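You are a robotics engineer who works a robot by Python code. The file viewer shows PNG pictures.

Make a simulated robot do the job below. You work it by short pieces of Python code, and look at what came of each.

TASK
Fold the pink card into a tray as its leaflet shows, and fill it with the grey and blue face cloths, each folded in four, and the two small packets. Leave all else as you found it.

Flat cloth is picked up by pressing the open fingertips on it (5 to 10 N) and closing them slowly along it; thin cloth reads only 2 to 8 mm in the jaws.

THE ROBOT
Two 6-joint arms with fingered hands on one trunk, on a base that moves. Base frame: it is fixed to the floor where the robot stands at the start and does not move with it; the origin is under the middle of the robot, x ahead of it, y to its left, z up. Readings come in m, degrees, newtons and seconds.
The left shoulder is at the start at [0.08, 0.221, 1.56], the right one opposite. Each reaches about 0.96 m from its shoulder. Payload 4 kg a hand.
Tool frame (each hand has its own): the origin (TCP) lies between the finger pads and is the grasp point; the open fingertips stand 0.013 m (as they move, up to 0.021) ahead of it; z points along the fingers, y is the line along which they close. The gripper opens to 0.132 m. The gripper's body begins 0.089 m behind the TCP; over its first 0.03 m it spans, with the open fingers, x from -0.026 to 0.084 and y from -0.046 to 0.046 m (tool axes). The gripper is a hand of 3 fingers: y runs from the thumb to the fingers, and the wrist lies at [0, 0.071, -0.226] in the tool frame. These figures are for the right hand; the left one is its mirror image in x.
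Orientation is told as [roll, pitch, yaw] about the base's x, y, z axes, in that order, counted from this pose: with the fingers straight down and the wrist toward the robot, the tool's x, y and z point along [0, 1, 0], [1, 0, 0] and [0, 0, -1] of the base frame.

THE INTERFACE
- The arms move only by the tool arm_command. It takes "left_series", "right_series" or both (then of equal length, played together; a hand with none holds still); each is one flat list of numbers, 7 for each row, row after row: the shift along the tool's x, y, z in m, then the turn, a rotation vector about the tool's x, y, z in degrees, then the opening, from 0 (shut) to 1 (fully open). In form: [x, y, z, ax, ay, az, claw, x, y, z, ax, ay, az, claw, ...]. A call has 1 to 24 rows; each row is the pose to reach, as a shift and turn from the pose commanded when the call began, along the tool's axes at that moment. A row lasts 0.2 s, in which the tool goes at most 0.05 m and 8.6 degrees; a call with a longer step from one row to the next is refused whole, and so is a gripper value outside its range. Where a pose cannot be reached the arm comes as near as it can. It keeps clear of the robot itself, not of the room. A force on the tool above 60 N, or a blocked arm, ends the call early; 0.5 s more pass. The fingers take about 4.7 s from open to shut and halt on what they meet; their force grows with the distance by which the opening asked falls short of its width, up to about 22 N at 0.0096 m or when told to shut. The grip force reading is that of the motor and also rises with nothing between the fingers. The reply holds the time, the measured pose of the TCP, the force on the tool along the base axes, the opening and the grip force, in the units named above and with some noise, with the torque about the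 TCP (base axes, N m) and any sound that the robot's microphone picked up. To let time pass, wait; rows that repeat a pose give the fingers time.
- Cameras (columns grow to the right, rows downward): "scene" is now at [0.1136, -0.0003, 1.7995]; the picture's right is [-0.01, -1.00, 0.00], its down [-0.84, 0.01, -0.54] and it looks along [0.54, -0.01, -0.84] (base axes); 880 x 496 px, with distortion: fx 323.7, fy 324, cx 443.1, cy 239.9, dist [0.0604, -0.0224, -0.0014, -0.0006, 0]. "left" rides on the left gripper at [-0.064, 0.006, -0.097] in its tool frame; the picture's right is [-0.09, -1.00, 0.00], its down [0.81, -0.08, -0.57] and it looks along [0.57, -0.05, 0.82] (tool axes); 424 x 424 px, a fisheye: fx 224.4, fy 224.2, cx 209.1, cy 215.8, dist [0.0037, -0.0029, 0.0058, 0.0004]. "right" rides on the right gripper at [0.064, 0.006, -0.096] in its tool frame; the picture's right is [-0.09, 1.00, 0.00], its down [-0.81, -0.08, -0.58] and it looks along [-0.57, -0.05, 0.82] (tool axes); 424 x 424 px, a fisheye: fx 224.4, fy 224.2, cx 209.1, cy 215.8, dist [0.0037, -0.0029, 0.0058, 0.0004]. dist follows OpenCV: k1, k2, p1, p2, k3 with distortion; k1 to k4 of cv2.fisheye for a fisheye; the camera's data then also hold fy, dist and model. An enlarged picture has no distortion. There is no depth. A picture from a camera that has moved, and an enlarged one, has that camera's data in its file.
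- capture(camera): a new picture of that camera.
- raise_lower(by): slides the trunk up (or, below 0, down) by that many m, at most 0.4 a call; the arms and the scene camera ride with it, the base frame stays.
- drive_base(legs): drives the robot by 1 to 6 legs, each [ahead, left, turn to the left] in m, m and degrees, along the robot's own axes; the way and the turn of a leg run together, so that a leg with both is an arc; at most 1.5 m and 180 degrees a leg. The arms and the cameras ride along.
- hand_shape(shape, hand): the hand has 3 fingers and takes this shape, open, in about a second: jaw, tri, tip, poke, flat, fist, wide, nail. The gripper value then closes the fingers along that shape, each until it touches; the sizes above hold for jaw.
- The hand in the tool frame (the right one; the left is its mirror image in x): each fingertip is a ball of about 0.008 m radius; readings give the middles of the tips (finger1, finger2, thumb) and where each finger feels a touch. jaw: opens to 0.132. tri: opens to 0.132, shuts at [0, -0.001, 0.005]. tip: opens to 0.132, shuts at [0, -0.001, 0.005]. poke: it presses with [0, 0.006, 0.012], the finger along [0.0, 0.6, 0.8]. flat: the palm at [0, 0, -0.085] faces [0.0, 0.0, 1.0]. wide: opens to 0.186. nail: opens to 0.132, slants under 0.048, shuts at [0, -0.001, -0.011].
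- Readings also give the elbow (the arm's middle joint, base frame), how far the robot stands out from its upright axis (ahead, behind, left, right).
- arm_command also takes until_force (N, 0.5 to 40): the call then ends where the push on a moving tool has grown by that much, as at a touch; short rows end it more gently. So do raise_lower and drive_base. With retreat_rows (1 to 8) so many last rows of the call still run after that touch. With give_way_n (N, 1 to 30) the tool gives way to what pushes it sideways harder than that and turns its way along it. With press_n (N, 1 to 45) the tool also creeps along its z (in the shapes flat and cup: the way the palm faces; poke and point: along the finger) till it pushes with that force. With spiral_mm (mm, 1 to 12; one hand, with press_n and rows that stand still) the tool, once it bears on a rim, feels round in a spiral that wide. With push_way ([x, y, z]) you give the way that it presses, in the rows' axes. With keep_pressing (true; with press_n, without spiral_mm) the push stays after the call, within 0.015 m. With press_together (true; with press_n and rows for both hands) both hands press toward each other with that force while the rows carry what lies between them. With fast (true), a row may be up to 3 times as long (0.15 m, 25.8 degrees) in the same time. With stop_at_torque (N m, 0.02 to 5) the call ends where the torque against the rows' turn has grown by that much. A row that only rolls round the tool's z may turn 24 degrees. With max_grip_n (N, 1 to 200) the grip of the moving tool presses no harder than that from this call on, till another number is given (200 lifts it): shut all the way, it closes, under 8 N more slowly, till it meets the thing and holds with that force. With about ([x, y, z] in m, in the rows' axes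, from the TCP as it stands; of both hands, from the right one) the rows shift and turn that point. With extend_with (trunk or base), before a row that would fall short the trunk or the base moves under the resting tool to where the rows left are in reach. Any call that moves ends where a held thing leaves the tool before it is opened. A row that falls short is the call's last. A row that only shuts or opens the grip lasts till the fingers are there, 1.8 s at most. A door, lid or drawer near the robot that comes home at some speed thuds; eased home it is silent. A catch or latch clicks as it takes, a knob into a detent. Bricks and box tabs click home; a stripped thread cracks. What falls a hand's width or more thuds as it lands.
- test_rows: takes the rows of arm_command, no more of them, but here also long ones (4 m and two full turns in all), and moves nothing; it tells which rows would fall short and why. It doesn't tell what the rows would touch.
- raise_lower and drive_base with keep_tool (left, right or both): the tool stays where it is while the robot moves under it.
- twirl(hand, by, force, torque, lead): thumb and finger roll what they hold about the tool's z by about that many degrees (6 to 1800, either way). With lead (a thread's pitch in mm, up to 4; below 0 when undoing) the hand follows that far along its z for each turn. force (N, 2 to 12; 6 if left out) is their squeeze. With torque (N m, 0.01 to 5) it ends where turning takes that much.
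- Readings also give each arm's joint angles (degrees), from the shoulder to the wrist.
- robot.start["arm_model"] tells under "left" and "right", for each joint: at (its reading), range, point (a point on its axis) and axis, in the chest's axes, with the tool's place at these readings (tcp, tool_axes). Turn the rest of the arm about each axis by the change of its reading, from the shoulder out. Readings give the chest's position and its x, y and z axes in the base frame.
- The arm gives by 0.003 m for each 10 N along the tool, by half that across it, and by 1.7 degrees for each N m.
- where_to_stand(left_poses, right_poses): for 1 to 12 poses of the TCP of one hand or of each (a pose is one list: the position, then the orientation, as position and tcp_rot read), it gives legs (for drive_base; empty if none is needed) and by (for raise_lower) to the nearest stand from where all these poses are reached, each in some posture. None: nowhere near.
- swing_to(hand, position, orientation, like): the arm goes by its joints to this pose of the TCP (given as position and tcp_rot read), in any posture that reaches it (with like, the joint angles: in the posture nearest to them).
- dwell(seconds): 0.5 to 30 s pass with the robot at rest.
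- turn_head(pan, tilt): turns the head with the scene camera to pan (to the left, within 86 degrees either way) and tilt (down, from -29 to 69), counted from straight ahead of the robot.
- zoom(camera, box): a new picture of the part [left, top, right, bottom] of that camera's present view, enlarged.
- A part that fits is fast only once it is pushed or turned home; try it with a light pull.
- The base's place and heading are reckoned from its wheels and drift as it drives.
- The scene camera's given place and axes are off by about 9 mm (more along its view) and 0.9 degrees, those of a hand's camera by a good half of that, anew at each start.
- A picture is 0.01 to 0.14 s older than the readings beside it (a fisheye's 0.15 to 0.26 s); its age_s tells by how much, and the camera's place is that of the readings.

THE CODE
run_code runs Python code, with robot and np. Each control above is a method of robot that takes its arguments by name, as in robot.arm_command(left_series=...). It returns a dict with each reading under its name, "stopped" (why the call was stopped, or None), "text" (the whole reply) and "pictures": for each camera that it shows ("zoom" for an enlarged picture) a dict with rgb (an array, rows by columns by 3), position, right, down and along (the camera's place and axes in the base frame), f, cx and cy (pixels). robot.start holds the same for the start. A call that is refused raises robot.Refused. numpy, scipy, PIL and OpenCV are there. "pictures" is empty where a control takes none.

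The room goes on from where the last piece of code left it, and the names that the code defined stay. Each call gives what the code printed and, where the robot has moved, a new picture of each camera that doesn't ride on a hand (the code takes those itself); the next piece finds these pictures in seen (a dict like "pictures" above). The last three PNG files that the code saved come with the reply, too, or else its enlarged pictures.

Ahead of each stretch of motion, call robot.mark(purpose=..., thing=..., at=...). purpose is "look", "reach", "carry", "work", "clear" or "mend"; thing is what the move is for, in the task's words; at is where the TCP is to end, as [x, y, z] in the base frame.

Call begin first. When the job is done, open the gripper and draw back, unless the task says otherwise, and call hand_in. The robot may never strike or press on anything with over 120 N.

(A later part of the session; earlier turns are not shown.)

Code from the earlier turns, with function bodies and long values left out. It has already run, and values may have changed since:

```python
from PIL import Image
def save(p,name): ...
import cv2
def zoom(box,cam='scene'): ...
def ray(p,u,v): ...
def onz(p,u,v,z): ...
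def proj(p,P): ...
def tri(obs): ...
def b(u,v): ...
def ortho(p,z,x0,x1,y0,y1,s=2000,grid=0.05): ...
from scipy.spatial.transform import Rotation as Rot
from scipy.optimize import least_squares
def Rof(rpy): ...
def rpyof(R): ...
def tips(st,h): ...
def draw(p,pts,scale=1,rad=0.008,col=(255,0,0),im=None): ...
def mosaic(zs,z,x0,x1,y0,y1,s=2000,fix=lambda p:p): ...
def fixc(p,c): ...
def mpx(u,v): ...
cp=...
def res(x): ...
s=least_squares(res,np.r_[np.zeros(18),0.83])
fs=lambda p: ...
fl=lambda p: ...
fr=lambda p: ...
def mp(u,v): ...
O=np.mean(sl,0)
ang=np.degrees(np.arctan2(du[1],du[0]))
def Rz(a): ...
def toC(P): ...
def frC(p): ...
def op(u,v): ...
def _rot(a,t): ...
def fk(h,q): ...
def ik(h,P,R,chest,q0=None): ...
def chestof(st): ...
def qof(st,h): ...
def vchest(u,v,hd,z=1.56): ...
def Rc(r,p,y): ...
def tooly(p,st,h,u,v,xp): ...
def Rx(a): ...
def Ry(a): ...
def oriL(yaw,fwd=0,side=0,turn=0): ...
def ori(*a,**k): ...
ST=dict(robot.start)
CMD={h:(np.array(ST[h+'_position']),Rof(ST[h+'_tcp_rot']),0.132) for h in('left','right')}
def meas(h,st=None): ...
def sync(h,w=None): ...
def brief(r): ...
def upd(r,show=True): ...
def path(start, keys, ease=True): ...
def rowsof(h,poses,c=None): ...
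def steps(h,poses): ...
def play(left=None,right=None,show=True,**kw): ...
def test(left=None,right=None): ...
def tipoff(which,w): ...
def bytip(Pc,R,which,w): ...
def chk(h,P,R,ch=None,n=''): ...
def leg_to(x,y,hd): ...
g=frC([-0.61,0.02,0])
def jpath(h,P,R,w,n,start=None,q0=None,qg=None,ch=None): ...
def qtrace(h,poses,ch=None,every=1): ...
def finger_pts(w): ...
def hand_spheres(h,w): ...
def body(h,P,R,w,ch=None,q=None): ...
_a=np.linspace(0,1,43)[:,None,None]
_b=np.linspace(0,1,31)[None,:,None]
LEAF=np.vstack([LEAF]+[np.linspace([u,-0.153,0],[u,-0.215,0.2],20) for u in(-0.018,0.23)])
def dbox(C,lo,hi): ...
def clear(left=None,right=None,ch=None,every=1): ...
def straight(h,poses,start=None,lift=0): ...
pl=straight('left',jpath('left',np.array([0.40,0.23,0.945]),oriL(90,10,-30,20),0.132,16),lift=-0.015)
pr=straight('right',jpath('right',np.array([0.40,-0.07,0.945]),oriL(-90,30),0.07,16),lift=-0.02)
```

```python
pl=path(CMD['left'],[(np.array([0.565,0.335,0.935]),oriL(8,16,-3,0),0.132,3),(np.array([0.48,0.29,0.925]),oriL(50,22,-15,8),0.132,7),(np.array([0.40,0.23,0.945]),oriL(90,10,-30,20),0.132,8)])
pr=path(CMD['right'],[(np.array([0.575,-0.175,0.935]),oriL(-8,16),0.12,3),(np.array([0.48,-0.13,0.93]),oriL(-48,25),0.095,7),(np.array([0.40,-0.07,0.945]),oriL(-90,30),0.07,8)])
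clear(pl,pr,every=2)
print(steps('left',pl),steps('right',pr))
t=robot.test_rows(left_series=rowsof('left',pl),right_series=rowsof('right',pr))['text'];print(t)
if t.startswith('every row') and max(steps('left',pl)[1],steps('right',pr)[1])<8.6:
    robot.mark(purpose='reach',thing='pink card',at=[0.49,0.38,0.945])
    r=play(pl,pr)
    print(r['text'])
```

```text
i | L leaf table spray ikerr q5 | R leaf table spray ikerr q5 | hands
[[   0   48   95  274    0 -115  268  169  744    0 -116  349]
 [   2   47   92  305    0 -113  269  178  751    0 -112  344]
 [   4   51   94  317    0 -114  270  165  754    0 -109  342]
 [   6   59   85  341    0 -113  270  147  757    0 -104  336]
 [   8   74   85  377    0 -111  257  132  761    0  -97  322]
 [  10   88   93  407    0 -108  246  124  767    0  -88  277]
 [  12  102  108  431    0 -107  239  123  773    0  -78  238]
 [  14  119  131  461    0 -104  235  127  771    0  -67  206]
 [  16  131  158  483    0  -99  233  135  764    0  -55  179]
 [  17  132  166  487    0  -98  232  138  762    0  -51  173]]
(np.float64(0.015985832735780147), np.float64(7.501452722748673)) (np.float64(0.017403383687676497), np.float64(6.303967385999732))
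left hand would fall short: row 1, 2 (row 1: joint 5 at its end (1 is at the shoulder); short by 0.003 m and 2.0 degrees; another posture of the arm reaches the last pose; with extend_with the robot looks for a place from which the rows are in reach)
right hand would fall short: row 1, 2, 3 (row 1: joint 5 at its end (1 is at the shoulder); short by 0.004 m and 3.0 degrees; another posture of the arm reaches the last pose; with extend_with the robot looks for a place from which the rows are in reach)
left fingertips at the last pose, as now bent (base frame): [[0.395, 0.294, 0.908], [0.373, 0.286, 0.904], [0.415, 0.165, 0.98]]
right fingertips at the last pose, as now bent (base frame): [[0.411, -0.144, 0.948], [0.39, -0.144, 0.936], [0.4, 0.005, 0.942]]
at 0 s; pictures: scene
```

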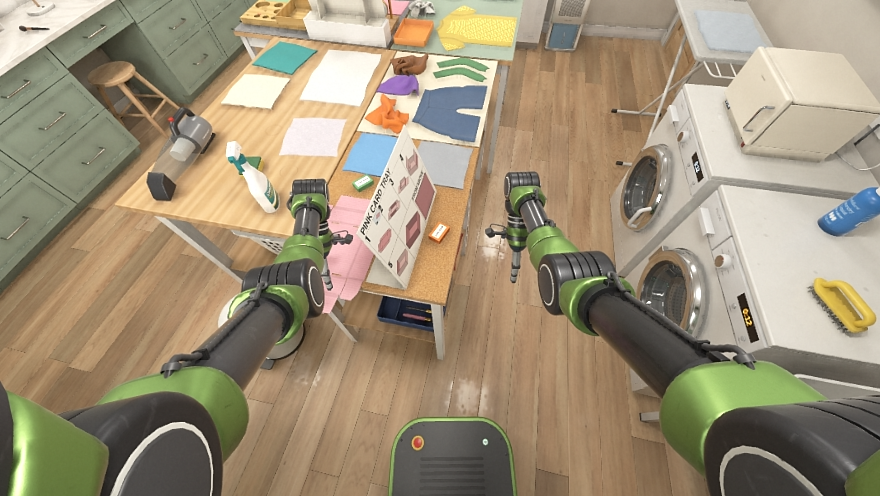

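```python
pl=path(CMD['left'],[(np.array([0.585,0.338,0.932]),oriL(5,17,-2,0),0.132,3),(np.array([0.49,0.29,0.92]),oriL(50,24,-15,8),0.132,7),(np.array([0.40,0.23,0.945]),oriL(90,10,-30,20),0.132,8)])
pr=path(CMD['right'],[(np.array([0.598,-0.178,0.932]),oriL(-5,17),0.12,3),(np.array([0.49,-0.13,0.93]),oriL(-48,26),0.095,7),(np.array([0.40,-0.07,0.945]),oriL(-90,30),0.07,8)])
print(steps('left',pl),steps('right',pr))
t=robot.test_rows(left_series=rowsof('left',pl),right_series=rowsof('right',pr))['text'];print(t)
if max(steps('left',pl)[1],steps('right',pr)[1])<8.6 and 'row 1, 2, 3' not in t:
    robot.mark(purpose='reach',thing='pink card',at=[0.49,0.38,0.945])
    r=play(pl,pr)
    if not r['stopped']:
        r=upd(robot.drive_base(legs=[leg_to(g[0],g[1],ang)]));sync('left');sync('right');print(r['text'])
```

```text
(np.float64(0.020515420805304063), np.float64(7.957072990681522)) (np.float64(0.022812669420668816), np.float64(6.599705941208704))
every row is in reach
left fingertips at the last pose, as now bent (base frame): [[0.395, 0.294, 0.908], [0.373, 0.286, 0.904], [0.415, 0.165, 0.98]]
right fingertips at the last pose, as now bent (base frame): [[0.411, -0.144, 0.948], [0.39, -0.144, 0.936], [0.4, 0.005, 0.942]]
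t=4.1 stopped=None
 left C[-265.8 -219.2  102.6] w=0.1320 F[-0.1 -1.1  0.3] g=0.1 q=[ 35. -13.  96.  69. -98.  68.]
 right C[-202.1 -512.5  103. ] w=0.0703 F[ 0.9 -0.5  0.5] g=0.0 q=[-21. -24. 110.  37. -51.  85.]
  | left joints allow a turn about the tool's z of: [30.0, -70.0]
  | right joints allow a turn about the tool's z of: [30.0, -300.0]
t=7.6 stopped=None
 left C[-208.7  248.   103.3] w=0.1320 F[-0.9 -0.8 -0.2] g=0.1 q=[ 35. -13.  96.  69. -98.  68.]
 right C[-205.6  -52.1  102.5] w=0.0703 F[ 1.  -0.8  0.8] g=0.1 q=[-21. -24. 110.  37. -51.  85.]
time_s: 7.6
left_position: [0.5546, 0.6733, 0.9464]
left_tcp_rot: [-11.7, 29.6, 92.1]
left_wrist_force: [-1.1, -0.6, -0.2]
left_torque: [0.07, -0.12, 0.16]
left_gripper_width: 0.132
left_grip_force: 0.1
left_shape: jaw
left_fingertips: [[-0.0121, 0.0737, 0.0048], [0.0127, 0.074, 0.0047], [0.0004, -0.0747, 0.0037]]
left_joint angles: [35.1, -13.4, 0.0, 95.7, 69.0, -98.4, 67.9]
left_elbow: [0.196, 0.712, 1.187]
right_position: [0.4933, 0.3796, 0.9456]
right_tcp_rot: [30.2, 0.0, -101.6]
right_wrist_force: [0.8, -1.0, 0.8]
right_torque: [0.14, 0.15, 0.11]
right_gripper_width: 0.0703
right_grip_force: 0.1
right_shape: jaw
right_fingertips: [[0.0115, 0.0437, 0.0048], [-0.0124, 0.0435, 0.0047], [0.0001, -0.0441, 0.004]]
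right_joint angles: [-21.1, -24.2, 0.0, 110.2, 36.8, -50.7, 84.9]
right_elbow: [0.033, 0.281, 1.203]
trunk travel left (down, up): [-0.813, 0.027]
robot x, y, heading: [0.1189, 0.5317, -12.0]
stands out: [0.44, 0.29, 0.44, 0.33]
chest position: [0.1184, 0.5297, 1.5601]
chest axes: [[0.9786, -0.2056, -0.0005], [0.2056, 0.9786, 0.0016], [0.0002, -0.0016, 1.0]]
head pan, tilt: [-0.9, 56.8]
at 8 s; pictures: scene
```

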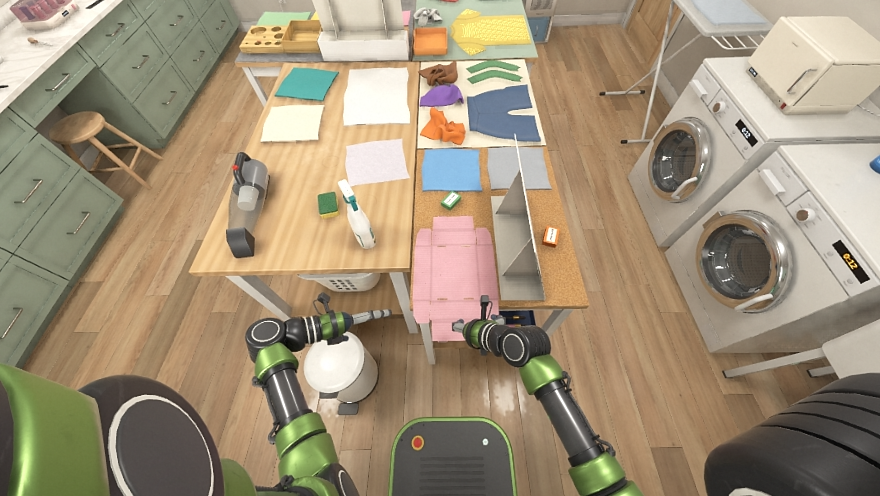

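```python
def cap(c): return robot.capture(camera=c)['pictures'][c]
st1=dict(ST)
T1=np.vstack([tips(ST,'left'),tips(ST,'right')])
ya=zoom([385,205,525,285]);yb=zoom([385,275,525,355]);yc=zoom([310,280,420,342])
Image.fromarray(np.vstack([draw(fs(ya),T1),draw(fs(yb),T1),draw(fs(yc),T1)])).save('a.png')
L1=cap('left');R1=cap('right')
Image.fromarray(np.hstack([draw(fl(L1),T1[:3],2),draw(fr(R1),T1[3:],2)])).save('b.png')
```

```text
at 8 s; pictures: a.png, b.png
```

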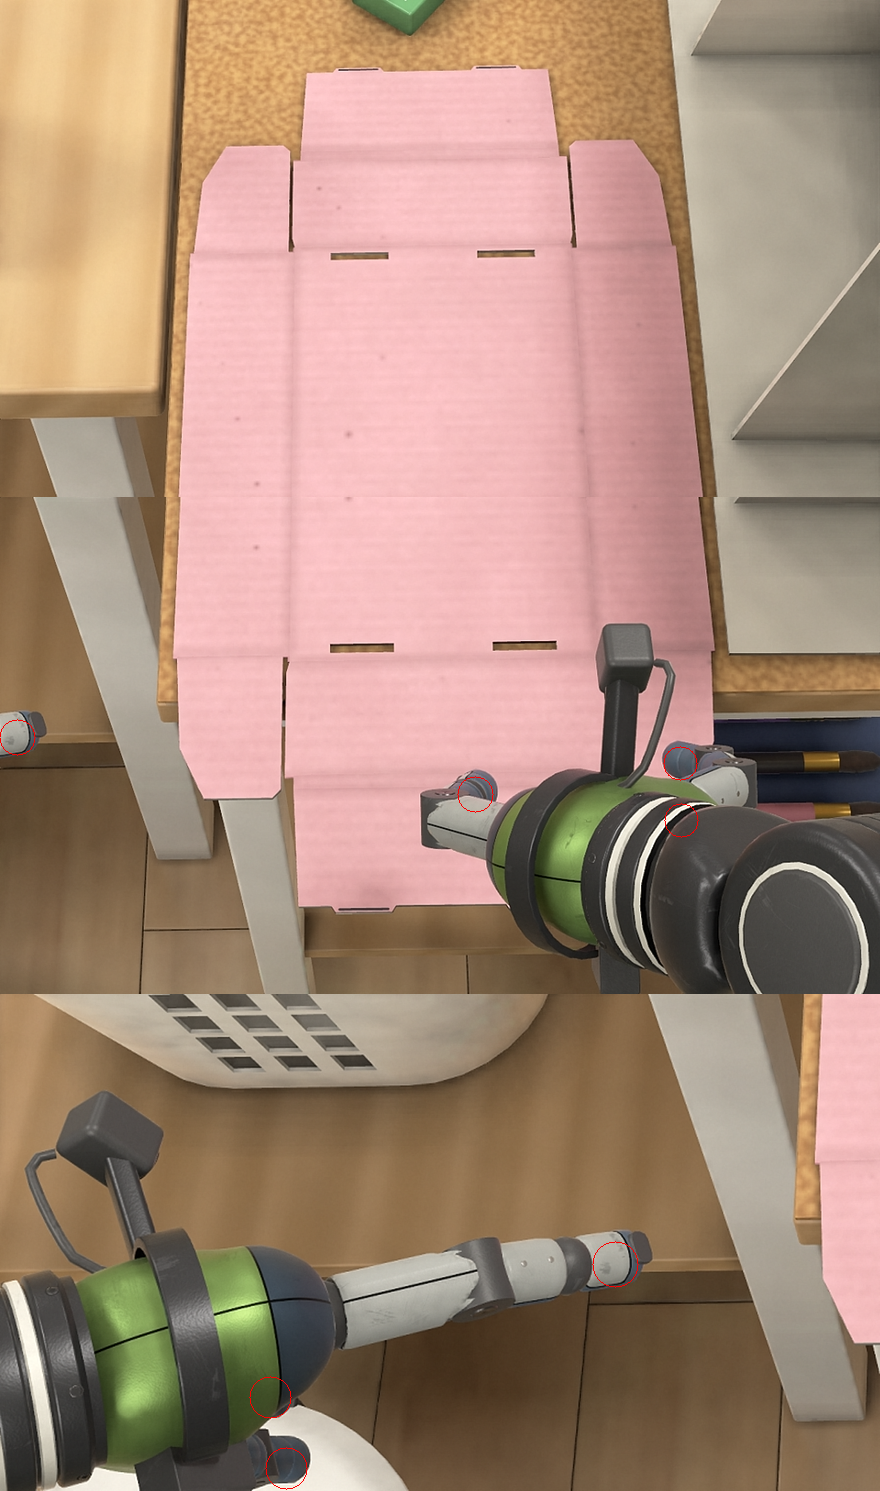

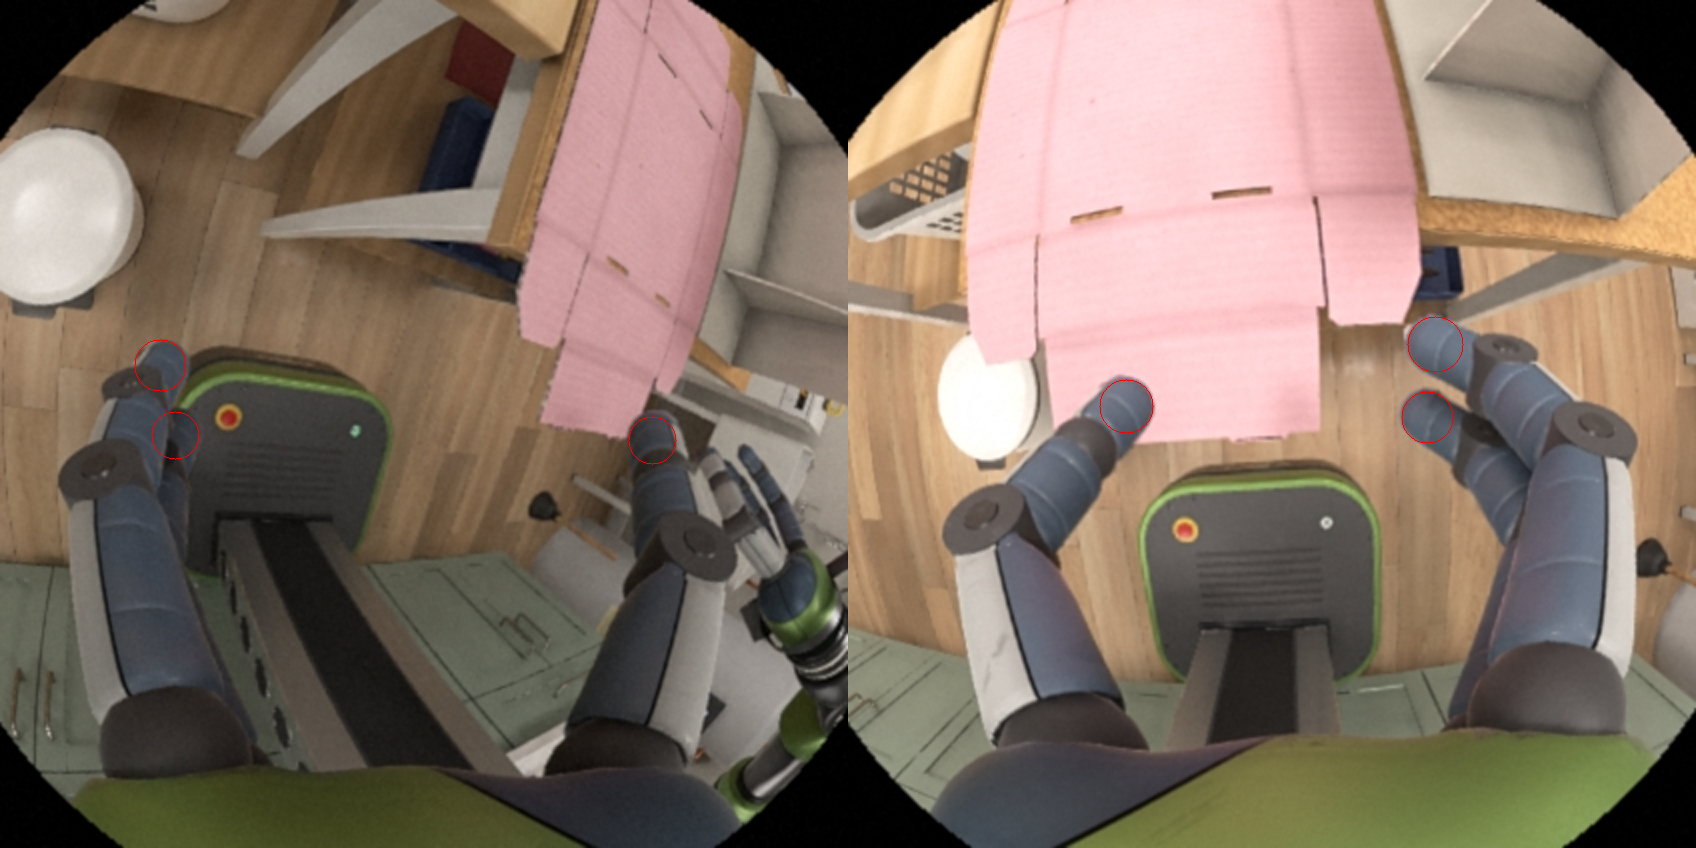

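```python
def orthoC(p,z,u0,u1,v0,v1,s=2000):
    us=u1-np.arange(int(round((u1-u0)*s)))/s;vs=v1-np.arange(int(round((v1-v0)*s)))/s
    U,V=np.meshgrid(us,vs,indexing='ij');P=O+np.stack([U.ravel(),V.ravel(),np.full(U.size,z)],1)@Rz(ang).T
    uv=proj(p,P).astype(np.float32);front=((P-p['position'])@p['along']>0.02*0).reshape(U.shape) if p.get('model')!='fisheye' else np.ones(U.shape,bool)
    im=cv2.remap(p['rgb'],uv[:,0].reshape(U.shape),uv[:,1].reshape(U.shape),cv2.INTER_CUBIC)
    im[~front]=0;return im
def mosC(zs,z,u0,u1,v0,v1,s=2000,grid=0.02):
    acc=0;cnt=0
    for p in zs:
        im=orthoC(p,z,u0,u1,v0,v1,s).astype(float);q=dict(p);h,w=p['rgb'].shape[:2]
        wy=np.minimum(np.arange(h),np.arange(h)[::-1]);wx=np.minimum(np.arange(w),np.arange(w)[::-1])
        q['rgb']=(np.outer(wy,wx)/(h*w/4)).astype(np.float32)**2
        m=np.clip(orthoC(q,z,u0,u1,v0,v1,s),0,1)[...,None];acc=acc+im*m;cnt=cnt+m
    im=np.ascontiguousarray((acc/np.maximum(cnt,1e-9)).clip(0,255).astype(np.uint8))
    if grid:
        ov=im.copy()
        for k in range(int(np.ceil(u0/grid)),int(np.floor(u1/grid))+1):
            r_=int(round((u1-k*grid)*s));cv2.line(ov,(0,r_),(im.shape[1],r_),(0,0,255),1)
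            for t in(im,ov):cv2.putText(t,'%d'%round(k*grid*1000),(2,r_-2),0,0.4,(0,0,160),1)
        for k in range(int(np.ceil(v0/grid)),int(np.floor(v1/grid))+1):
            c=int(round((v1-k*grid)*s));cv2.line(ov,(c,0),(c,im.shape[0]),(0,0,255),1)
            for t in(im,ov):cv2.putText(t,'%d'%round(k*grid*1000),(c+2,12),0,0.4,(0,0,160),1)
        im=cv2.addWeighted(im,0.82,ov,0.18,0)
    return im
ZR=[zoom([x,y,x+100,y+100],'right') for x in (50,130,200) for y in (0,70,140)]
ZL1=[zoom([250,y,370,y+120],'left') for y in (0,60,120)]
box=(-0.24,0.24,-0.16,0.16)
Image.fromarray(np.hstack([mosC([fs(ya),fs(yb)],0,*box),mosC([fr(z) for z in ZR],0,*box),mosC([fl(z) for z in ZL1],0,*box)])).save('a.png')
for u,v,xp in[(1597-848,428,0.0235),(1508-848,347,0.0225),(983-848,515,0.0125)]: print(tooly(fr(R1),ST,'right',u/2,v/2,xp))
```

```text
[ 0.0235  0.0526 -0.0539]
[ 0.0225  0.0511 -0.0216]
[ 0.0125 -0.0559 -0.0525]
at 8 s; pictures: a.png
```

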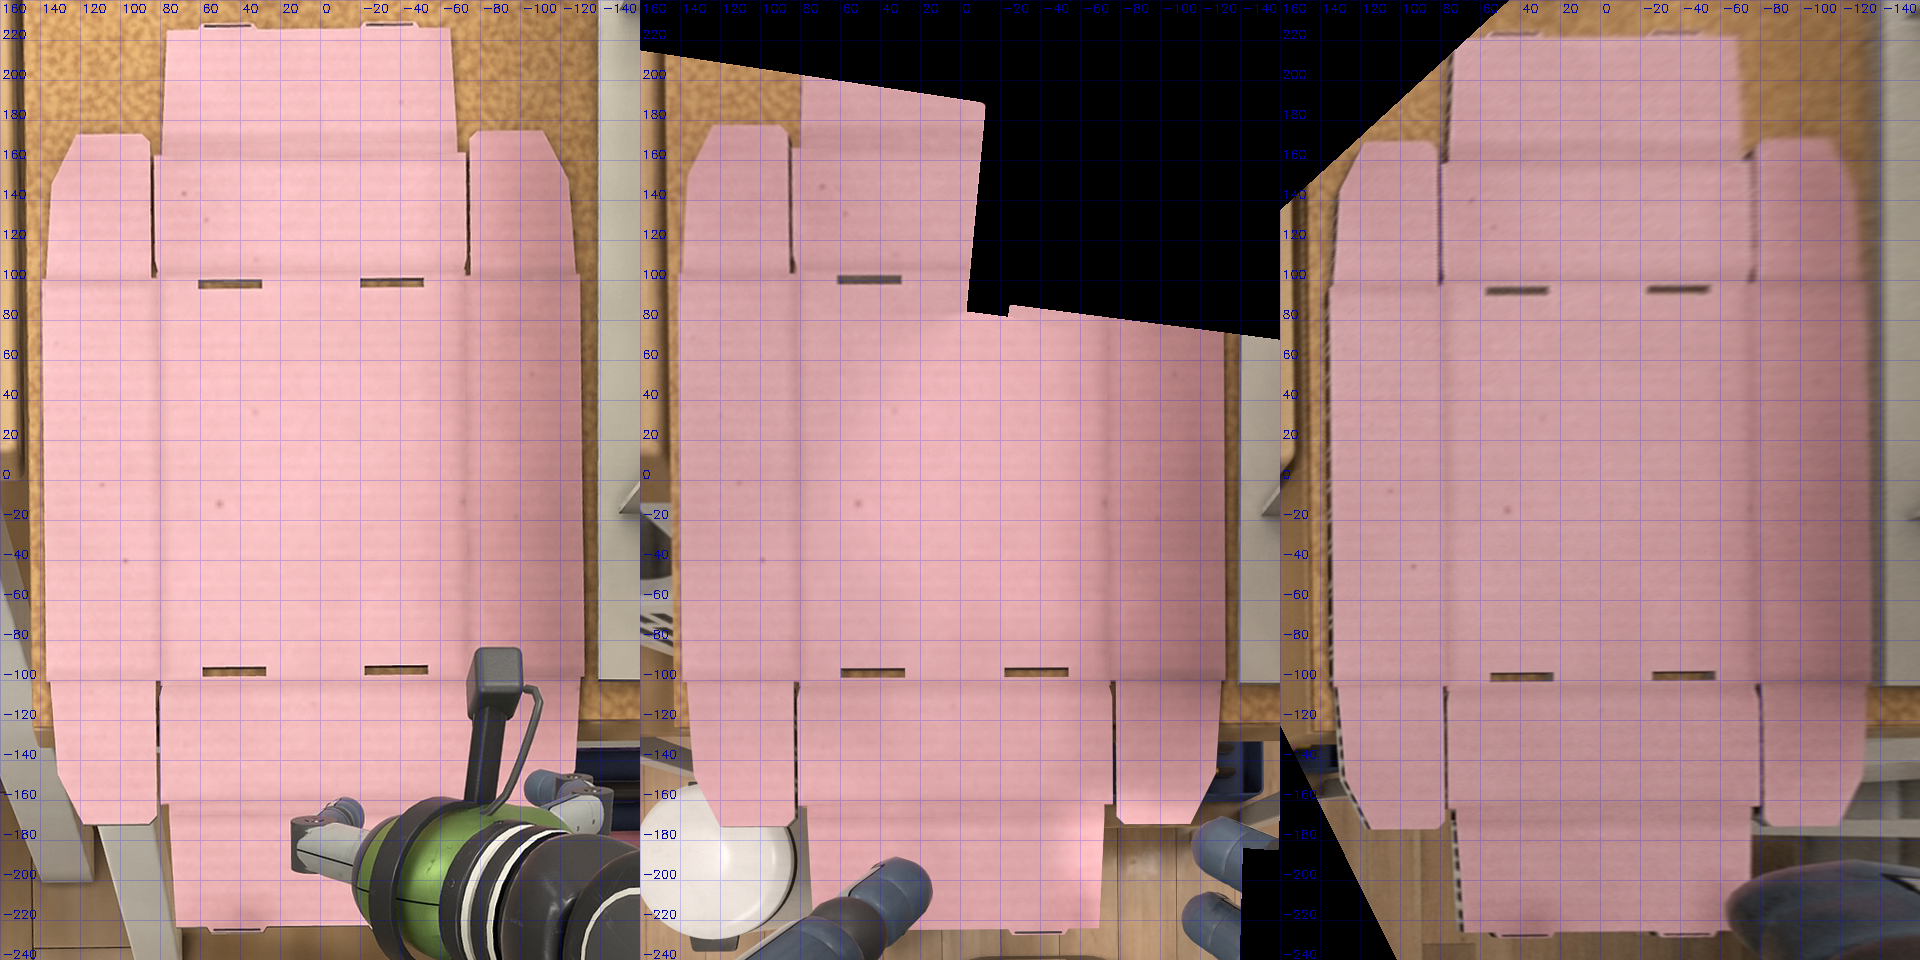

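```python
def mos2w(px,py,box=box,s=2000): return frC([box[1]-py/s,box[3]-px/s,0])
SL={'FL':(0.097,0.0405),'FR':(0.097,-0.0405),'NL':(-0.097,0.0405),'NR':(-0.097,-0.0405)}
obs2=[]
for cam,p,f_,d in(('scene',ya,fs,dict(FL=(230,284),FR=(392,282.5),NL=(234.5,671.5),NR=(396.5,670))),('right',R1,fr,dict(FL=(229.5,279.5),NL=(233,673),NR=(396.5,672.5))),('left',L1,fl,dict(FL=(237.5,291),FR=(398.5,289.5),NL=(242,677),NR=(404,676)))):
    for k,m in d.items(): obs2.append((cam,p,k,proj(f_(p),mos2w(*m))[0]))
tipobs2=[('scene',yb,3,680,762-497),('scene',yc,2,618,1262-994),('scene',yc,1,288,1462-994),('right',R1,3,(1434-848)/2,343/2),('right',R1,4,(1428-848)/2,417/2),('right',R1,5,(1126-848)/2,404/2)]
cp=[c for c in cp if c[0] not in('stepFL','earNR2')]
O0=O.copy();ang0=ang
def res2(x):
    r=list(res(x[:19]));c={'scene':x[:6],'left':x[6:12],'right':x[12:18]};z=x[18]
    for cam,p,k,uv in obs2:
        P=np.r_[O0[:2]+x[19:21],z]+Rz(ang0+x[21])@np.r_[SL[k],0]*x[22]
        q=fixc(p,c[cam]);r+=list((proj(q,P)[0]-uv)*np.linalg.norm(P-q['position'])/p['f']/0.0005)
    for cam,p,i,u,v in tipobs2:
        q=fixc(p,c[cam]);d=np.linalg.norm(T1[i]-q['position']);r+=list((proj(q,T1[i])[0]-[u,v])*d/p['f']/0.0015)
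    return np.array(r)
s=least_squares(res2,np.r_[s.x[:19],0,0,0,1]);print(s.x.round(4));print(res2(s.x).round(1));print(np.sqrt(np.diag(np.linalg.inv(s.jac.T@s.jac))).round(4))
CAL={'scene':s.x[:6],'left':s.x[6:12],'right':s.x[12:18]};ZT=s.x[18]
O=np.r_[O0[:2]+s.x[19:21],ZT];ang=ang0+s.x[21];print(O,ang)
def finger_pts(w):
    y=w/2+0.008
    return np.array([[0.027,-0.087],[np.interp(y,[0.008,0.043,0.074],[0.047,0.054,0.055]),np.interp(y,[0.008,0.043,0.074],[-0.047,-0.053,-0.053])],[np.interp(y,[0.008,0.043,0.074],[0.03,0.051,0.066]),np.interp(y,[0.008,0.043,0.074],[-0.017,-0.022,-0.023])],[y,0.005]])
def levelled(h,R,w):
    # roll about the horizontal axis so that thumb and the lower finger are level
    for _ in range(3):
        th=R@tipoff('thumb',w);f=min((R@tipoff(k,w) for k in('f+','f-')),key=lambda a:a[2]);d=f-th
        ax=np.cross(d,[0,0,1]);ax/=np.linalg.norm(ax);R=Rot.from_rotvec(-ax*np.arcsin(d[2]/np.linalg.norm(d))).as_matrix()@R
    return R
def lowtip(R,w): return min((R@tipoff(k,w))[2] for k in('thumb','f+','f-'))-0.008
RH=levelled('right',ori(-90,28),0.07);print([(RH@tipoff(k,0.07)).round(4) for k in('thumb','f+','f-')])
PH=frC([0.0,-0.018,-lowtip(RH,0.07)])
pr=path(CMD['right'],[(frC([-0.07,-0.025,0.06]),RH,0.07,5),(PH+[0,0,0.012],RH,0.07,4)])
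RL=ori(90,10,-30,20)
pl=path(CMD['left'],[(bytip([-0.145,0.185,-0.005],RL,'thumb',0.132),RL,0.132,9)])
clear(pl,pr);test(pl,pr)
```

```text
[-0.0117  0.0016  0.0093 -0.0023 -0.0149  0.0047  0.0025  0.0006 -0.0065  0.0059 -0.0023  0.0004 -0.0027  0.0047 -0.0035 -0.0024  0.0008  0.0007  0.8465 -0.0001  0.0025  0.428   0.9963]
[ 0.1  0.3  0.9  0.8  0.9 -0.1  0.8  0.7 -0.3  0.7 -0.3  0.4  0.1 -0.3  0.5 -3.5  0.4  0.6 -1.1  0.6 -0.6 -0.9 -0.4 -0.7 -1.4 -0.1  0.1 -0.5  0.2 -0.2 -0.9 -0.2 -0.   0.1  0.1  0.6 -0.4  0.5 -1.7
  0.2  1.3 -0.2 -1.2  0.4  0.6  0.2 -1.6  0.8 -0.3  0.1 -0.7  1.2 -0.9 -0.3  0.1  0.1  0.4  0.3  0.2  0.3  0.3  0.2  0.1  0.1  0.1  0.4 -0.2 -0.1  0.1 -0.7 -0.6 -0.8  0.4  0.3 -0.8 -0.4  0.1  0.3
 -0.2 -0.3 -0.6  0.3 -0.4  1.5  0.2  0.4 -0.3  0.2  0.1  0.5]
[0.0039 0.0038 0.0018 0.0038 0.0038 0.0018 0.001  0.001  0.0013 0.0034 0.0024 0.0023 0.0012 0.0008 0.0013 0.0038 0.0058 0.0028 0.0014 0.0008 0.0006 0.1418 0.0035]
[0.70508467 0.38883334 0.84647941] -11.953906469104043
[array([ 0.0108,  0.0423, -0.0068]), array([ 0.0038, -0.0446,  0.0043]), array([-0.0172, -0.041 , -0.0068])]
i | L leaf table spray ikerr q5 | R leaf table spray ikerr q5 | hands
[[  0 387 140 225   0 -97 142 104 352   0 -52 161]
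 [  1 380 124 219   0 -96 120  80 324   0 -53 153]
 [  2 374 107 214   0 -94  95  64 298   0 -54 150]
 [  3 368  92 209   0 -92  78  56 276   0 -53 151]
 [  4 364  77 203   0 -91  67  47 257   0 -53 155]
 [  5 360  64 198   0 -89  61  38 242   0 -51 162]
 [  6 357  53 192   0 -88  58  29 231   0 -50 171]
 [  7 354  46 187   0 -86  59  19 222   0 -48 180]
 [  8 353  44 184   0 -85  60  14 219   0 -47 185]]
left [0.018 0.029]
right [0.035 1.118]
every row is in reach
left fingertips at the last pose, as now bent (base frame): [[0.608, 0.732, 0.769], [0.585, 0.728, 0.765], [0.601, 0.601, 0.842]]
right fingertips at the last pose, as now bent (base frame): [[0.705, 0.328, 0.878], [0.684, 0.332, 0.867], [0.712, 0.415, 0.867]]
at 8 s; pictures: scene
```

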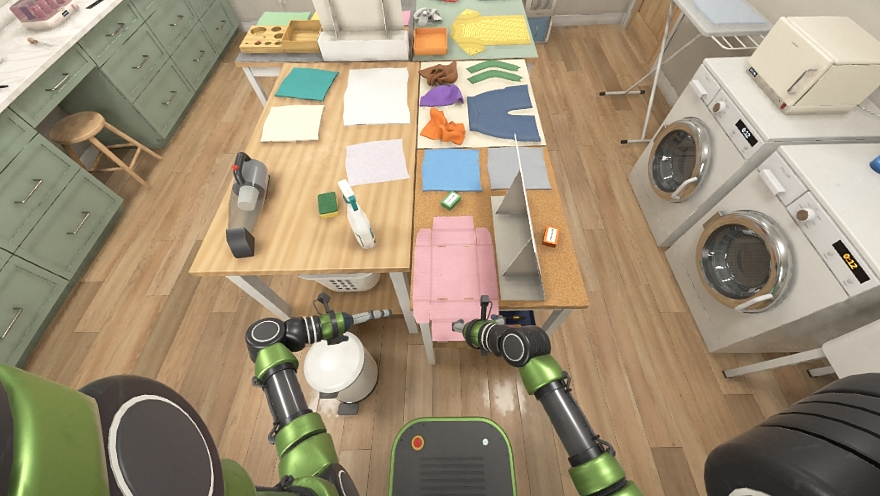

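```python
pl=path(CMD['left'],[(bytip([-0.145,0.175,-0.02],RL,'thumb',0.132),RL,0.132,9)])
robot.mark(purpose='reach',thing='pink card',at=[float(x) for x in PH])
r=play(pl,pr)
F0=np.array(r['right_wrist_force'])
r=play(right=path(CMD['right'],[(PH+[0,0,-0.008],RH,0.07,8)],ease=False),until_force=4)
print(r['text'])
print(toC(tips(ST,'right'))*1000)
```

```text
t=10.8 stopped=None
 left C[-162.4  241.   -53.7] w=0.1320 F[-0.  -1.4  0.8] g=0.1 q=[ 29.   4.  48.  71. -83.  42.]
 right C[ -0.1 -16.5  26.9] w=0.0703 F[ 0.5 -0.3  1.2] g=0.1 q=[-17.  12.  64.  39. -47.  76.]
  | left joints allow a turn about the tool's z of: [240.0, -90.0]
  | right joints allow a turn about the tool's z of: [40.0, -290.0]
t=12.8 stopped=stopped in row 8 (right hand): the force on the tool changed by as much as was asked; the commanded pose now lies on the row's line, as far along as the tool got
 left C[-161.8  241.2  -54. ] w=0.1320 F[-0.3 -0.3  0.6] g=0.1 q=[ 29.   5.  48.  71. -83.  42.]
 right C[  0.1 -16.3  14.6] w=0.0703 F[ 0.7 -0.1  1.9] g=0.1 q=[-17.  13.  60.  40. -45.  74.]
  | right_touch: [-, -, [-0.005, -0.0484, 0.0138]]
  | right joints allow a turn about the tool's z of: [40.0, -290.0]
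  | stopped in row 8 (right hand): the force on the tool changed by as much as was asked; the commanded pose now lies on the row's line, as far along as the tool got
time_s: 12.8
left_position: [0.5967, 0.6583, 0.7925]
left_tcp_rot: [-11.6, 29.7, 92.1]
left_wrist_force: [-0.4, -0.2, 0.6]
left_torque: [0.09, -0.03, 0.09]
left_gripper_width: 0.132
left_grip_force: 0.1
left_shape: jaw
left_fingertips: [[-0.0121, 0.0737, 0.0048], [0.0127, 0.074, 0.0047], [0.0004, -0.0747, 0.0037]]
left_joint angles: [29.4, 4.6, 0.0, 47.8, 71.0, -82.8, 41.7]
left_elbow: [0.306, 0.753, 1.189]
right_position: [0.7018, 0.3729, 0.8611]
right_tcp_rot: [27.7, -4.2, -101.8]
right_wrist_force: [0.7, -0.2, 1.9]
right_torque: [0.09, 0.18, 0.01]
right_gripper_width: 0.0703
right_grip_force: 0.1
right_shape: jaw
right_fingertips: [[0.0127, 0.0431, 0.0047], [-0.0124, 0.0435, 0.0047], [0.0001, -0.0441, 0.004]]
right_touch: [-, -, [-0.005, -0.0484, 0.0138]]
right_joint angles: [-17.1, 12.8, 0.0, 60.3, 40.4, -45.3, 73.9]
right_elbow: [0.271, 0.311, 1.203]
right joints allow a turn about the tool's z of: [40.0, -290.0]
trunk travel left (down, up): [-0.813, 0.027]
robot x, y, heading: [0.119, 0.5321, -12.0]
stands out: [0.63, 0.29, 0.43, 0.31]
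chest position: [0.1218, 0.5328, 1.56]
chest axes: [[0.9786, -0.2055, -0.0023], [0.2055, 0.9787, -0.0006], [0.0024, 0.0001, 1.0]]
head pan, tilt: [-0.8, 56.8]
stopped in row 8 (right hand): the force on the tool changed by as much as was asked; the commanded pose now lies on the row's line, as far along as the tool got
[[ 13.63107973 -59.08859328  19.51462398]
 [ -8.58885316 -60.40171961   7.90771734]
 [  1.91719725  27.4625103    7.90508366]]
at 13 s; pictures: scene
```

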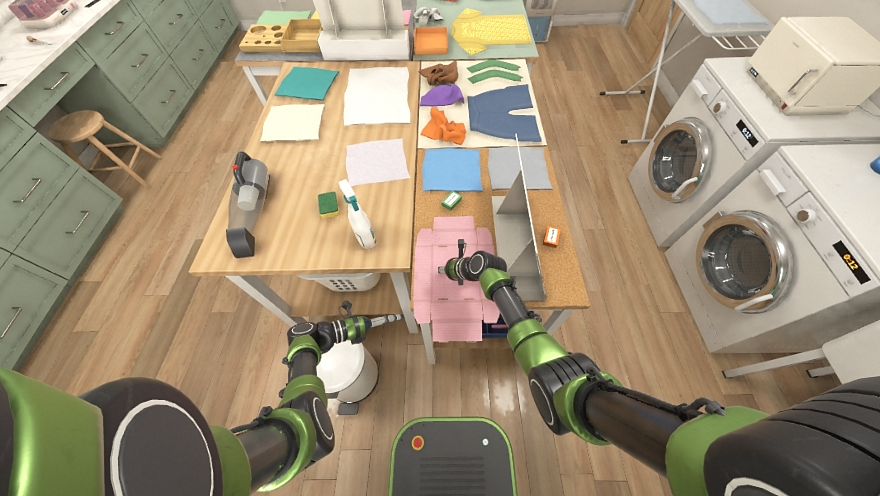

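```python
P,R=meas('right');print(toC(P+R@np.array([-0.005,-0.0484,0.0138])))
def dn(h): return [float(x) for x in CMD[h][1].T@np.array([0,0,-1.])]
robot.mark(purpose='work',thing='pink card',at=[float(x) for x in P+Rz(ang)@[-0.06,0,0]])
P0,R0_,w0=CMD['right']
pr=[CMD['right']]*3+path(CMD['right'],[(P0+Rz(ang)@[-0.06,0,0],R0_,w0,8)])
r=play(right=pr,press_n=6,push_way=dn('right'),keep_pressing=True)
sync('right')
ya=zoom([385,215,525,295]);yb=zoom([385,285,525,365]);ZR=[zoom([x,y,x+140,y+140],'right') for x in (30,140,250) for y in (30,130,230)]
box=(-0.30,0.20,-0.16,0.16)
Image.fromarray(np.hstack([mosC([fs(ya),fs(yb)],0,*box),mosC([fr(z) for z in ZR],0,*box)])).save('a.png')
```

```text
[ 0.0019478   0.03094195 -0.00342772]
t=15.7 stopped=None
 left C[-162.3  241.1  -53.8] w=0.1320 F[-0.9 -1.   0.6] g=0.0 q=[ 29.   5.  48.  71. -83.  42.]
 right C[-58.6 -16.6  14.2] w=0.0695 F[2.5 0.  4.6] g=0.1 q=[-20.   3.  72.  38. -45.  79.]
  | right_still pressing with: 6
  | right_touch: [-, -, [-0.0054, -0.0478, 0.0132]]
  | right joints allow a turn about the tool's z of: [40.0, -290.0]
at 16 s; pictures: scene, a.png
```

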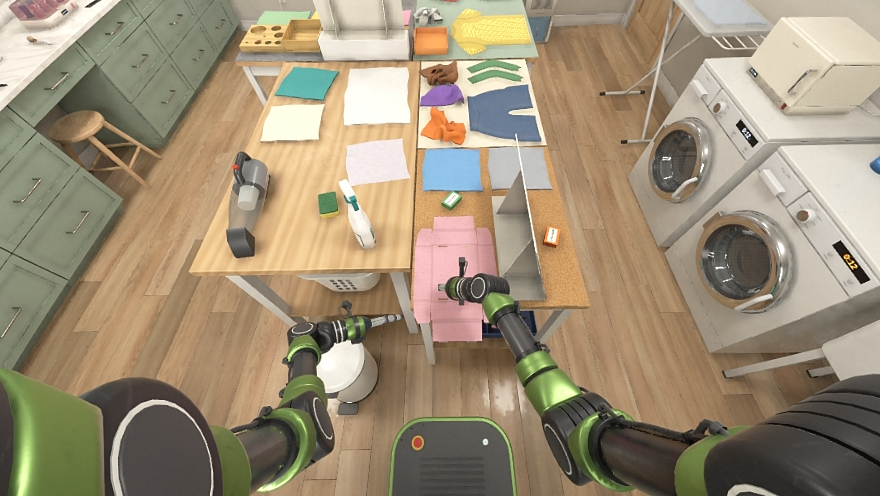

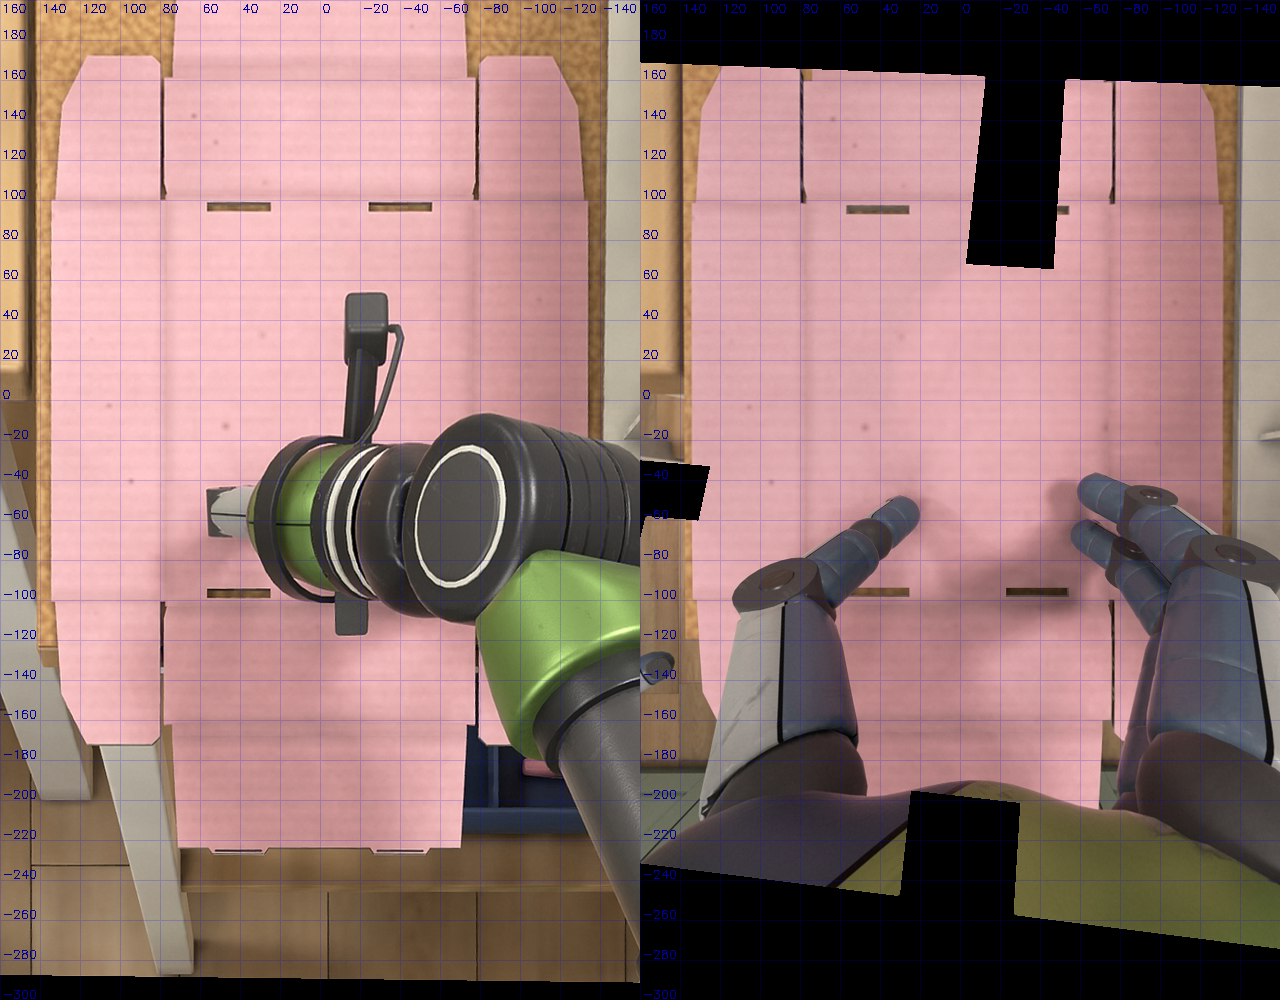

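```python
ZT=0.843;O[2]=ZT
RH=levelled('right',ori(-90,25),0.132)
PH=frC([0.003,-0.030,-lowtip(RH,0.132)])
P0,R0_,w0=CMD['right']
pr=path(CMD['right'],[(P0+Rz(ang)@[0.008,-0.002,0.012],R0_,0.08,2),(PH+Rz(ang)@[-0.008,0,0.012],RH,0.125,8),(PH+[0,0,0.002],RH,0.132,3)])
clear(None,pr,every=3)
robot.mark(purpose='mend',thing='pink card',at=[float(x) for x in PH])
r=play(right=pr)
P0,R0_,w0=CMD['right']
r=play(right=[CMD['right']]*4,press_n=7,push_way=dn('right'),keep_pressing=True)
sync('right');print(toC(tips(ST,'right'))*1000)
```

```text
i | L leaf table spray ikerr q5 | R leaf table spray ikerr q5 | hands
[[  0 345  36 184   0 -82  77  10 243   0 -46 150]
 [  3 345  36 184   0 -82  63  17 235   0 -48 161]
 [  6 345  36 184   0 -82  48  16 224   0 -50 174]
 [  9 345  36 184   0 -82  41  14 214   0 -50 183]
 [ 12 345  36 184   0 -82  43   4 208   0 -49 184]]
t=18.7 stopped=None
 left C[-162.5  241.   -50.2] w=0.1320 F[-0.9 -1.   0.4] g=0.1 q=[ 29.   4.  48.  71. -83.  42.]
 right C[  1.3 -30.   14.6] w=0.1320 F[ 0.5 -0.7  2.5] g=0.1 q=[-14.  14.  58.  43. -49.  72.]
  | right_touch: [-, -, [-0.0027, -0.0762, 0.0114]]
  | right joints allow a turn about the tool's z of: [50.0, -280.0]
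t=19.7 stopped=None
 left C[-162.6  241.2  -50.3] w=0.1320 F[-1.  -0.8  0.4] g=0.1 q=[ 29.   5.  48.  71. -83.  42.]
 right C[  1.4 -30.1  13.4] w=0.1298 F[ 0.1 -0.3  5.7] g=0.0 q=[-14.  14.  58.  44. -49.  72.]
  | left_mean force: [-1.06, -0.67, 0.52]
  | right_mean force: [0.57, -0.53, 4.74]
  | right_still pressing with: 7
  | right_touch: [-, [-0.0146, 0.0776, 0.0111], [-0.0053, -0.0818, 0.0089]]
  | right joints allow a turn about the tool's z of: [50.0, -280.0]
[[  15.13692195 -104.28366295   16.84372671]
 [  -7.58300852 -105.25059058    6.91599735]
 [   3.40347135   46.23981998    7.8555553 ]]
at 20 s; pictures: scene
```

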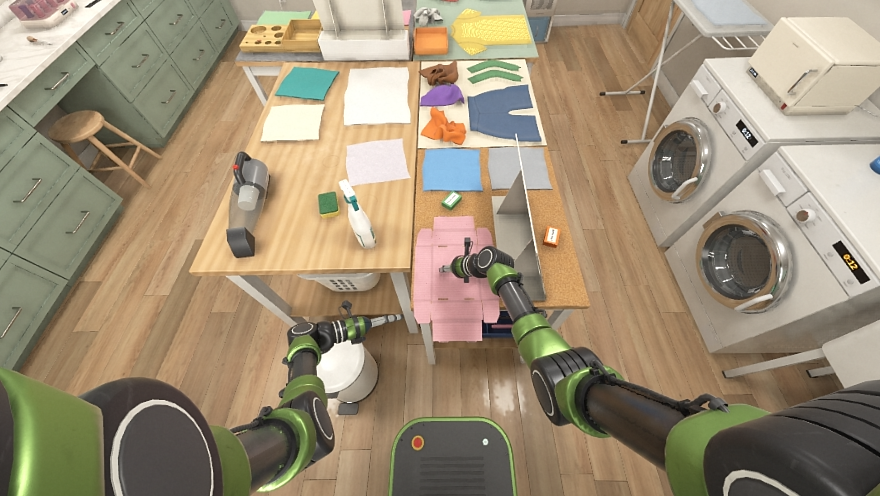

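```python
def slots_far(box=(0.0,0.14,-0.08,0.08)):
    z=fs(zoom([410,215,500,266]));im=orthoC(z,0,*box,s=4000).astype(int)
    m=((im[...,0]-im[...,2])>45)&(im[...,2]<150)|(im.sum(2)<330)
    n,lab,stt,cen=cv2.connectedComponentsWithStats(m.astype(np.uint8))
    return [(round(box[1]*1000-c[1]/4,1),round(box[3]*1000-c[0]/4,1),int(a[2])) for c,a in zip(cen[1:],stt[1:]) if 60<a[2]<150 and a[3]<40]
print(slots_far())
robot.mark(purpose='work',thing='pink card',at=[float(x) for x in CMD['right'][0]+Rz(ang)@[-0.06,0,0]])
P0,R0_,w0=CMD['right']
r=play(right=path(CMD['right'],[(P0+Rz(ang)@[-0.02,0,0],R0_,w0,4)]),press_n=7,push_way=dn('right'),keep_pressing=True);sync('right')
sf=slots_far();print(sf)
if sf and all(x[0]<84 for x in sf):
    P0,R0_,w0=CMD['right']
    r=play(right=path(CMD['right'],[(P0+Rz(ang)@[-0.043,0,0],R0_,w0,6)]),press_n=7,push_way=dn('right'),keep_pressing=True);sync('right')
ya=zoom([385,215,525,295]);yb=zoom([385,285,525,365]);ZR=[zoom([x,y,x+140,y+140],'right') for x in (30,140,250) for y in (30,130,230)]
box=(-0.30,0.20,-0.16,0.16)
Image.fromarray(np.hstack([mosC([fs(ya),fs(yb)],0,*box),mosC([fr(z) for z in ZR],0,*box)])).save('a.png')
```

```text
[(np.float64(98.4), np.float64(40.2), 129)]
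t=21.0 stopped=None
 left C[-162.4  241.   -50.3] w=0.1320 F[-0.9 -0.9  0.6] g=0.1 q=[ 29.   5.  48.  71. -83.  42.]
 right C[-16.2 -29.7  14. ] w=0.1318 F[ 3.8 -0.2  8.3] g=0.1 q=[-15.  11.  62.  43. -49.  74.]
  | right_still pressing with: 7
  | right_touch: [-, [-0.0158, 0.0779, 0.0107], [-0.0054, -0.0808, 0.0101]]
  | right joints allow a turn about the tool's z of: [50.0, -280.0]
[(np.float64(98.5), np.float64(40.4), 128)]
at 21 s; pictures: scene, a.png
```

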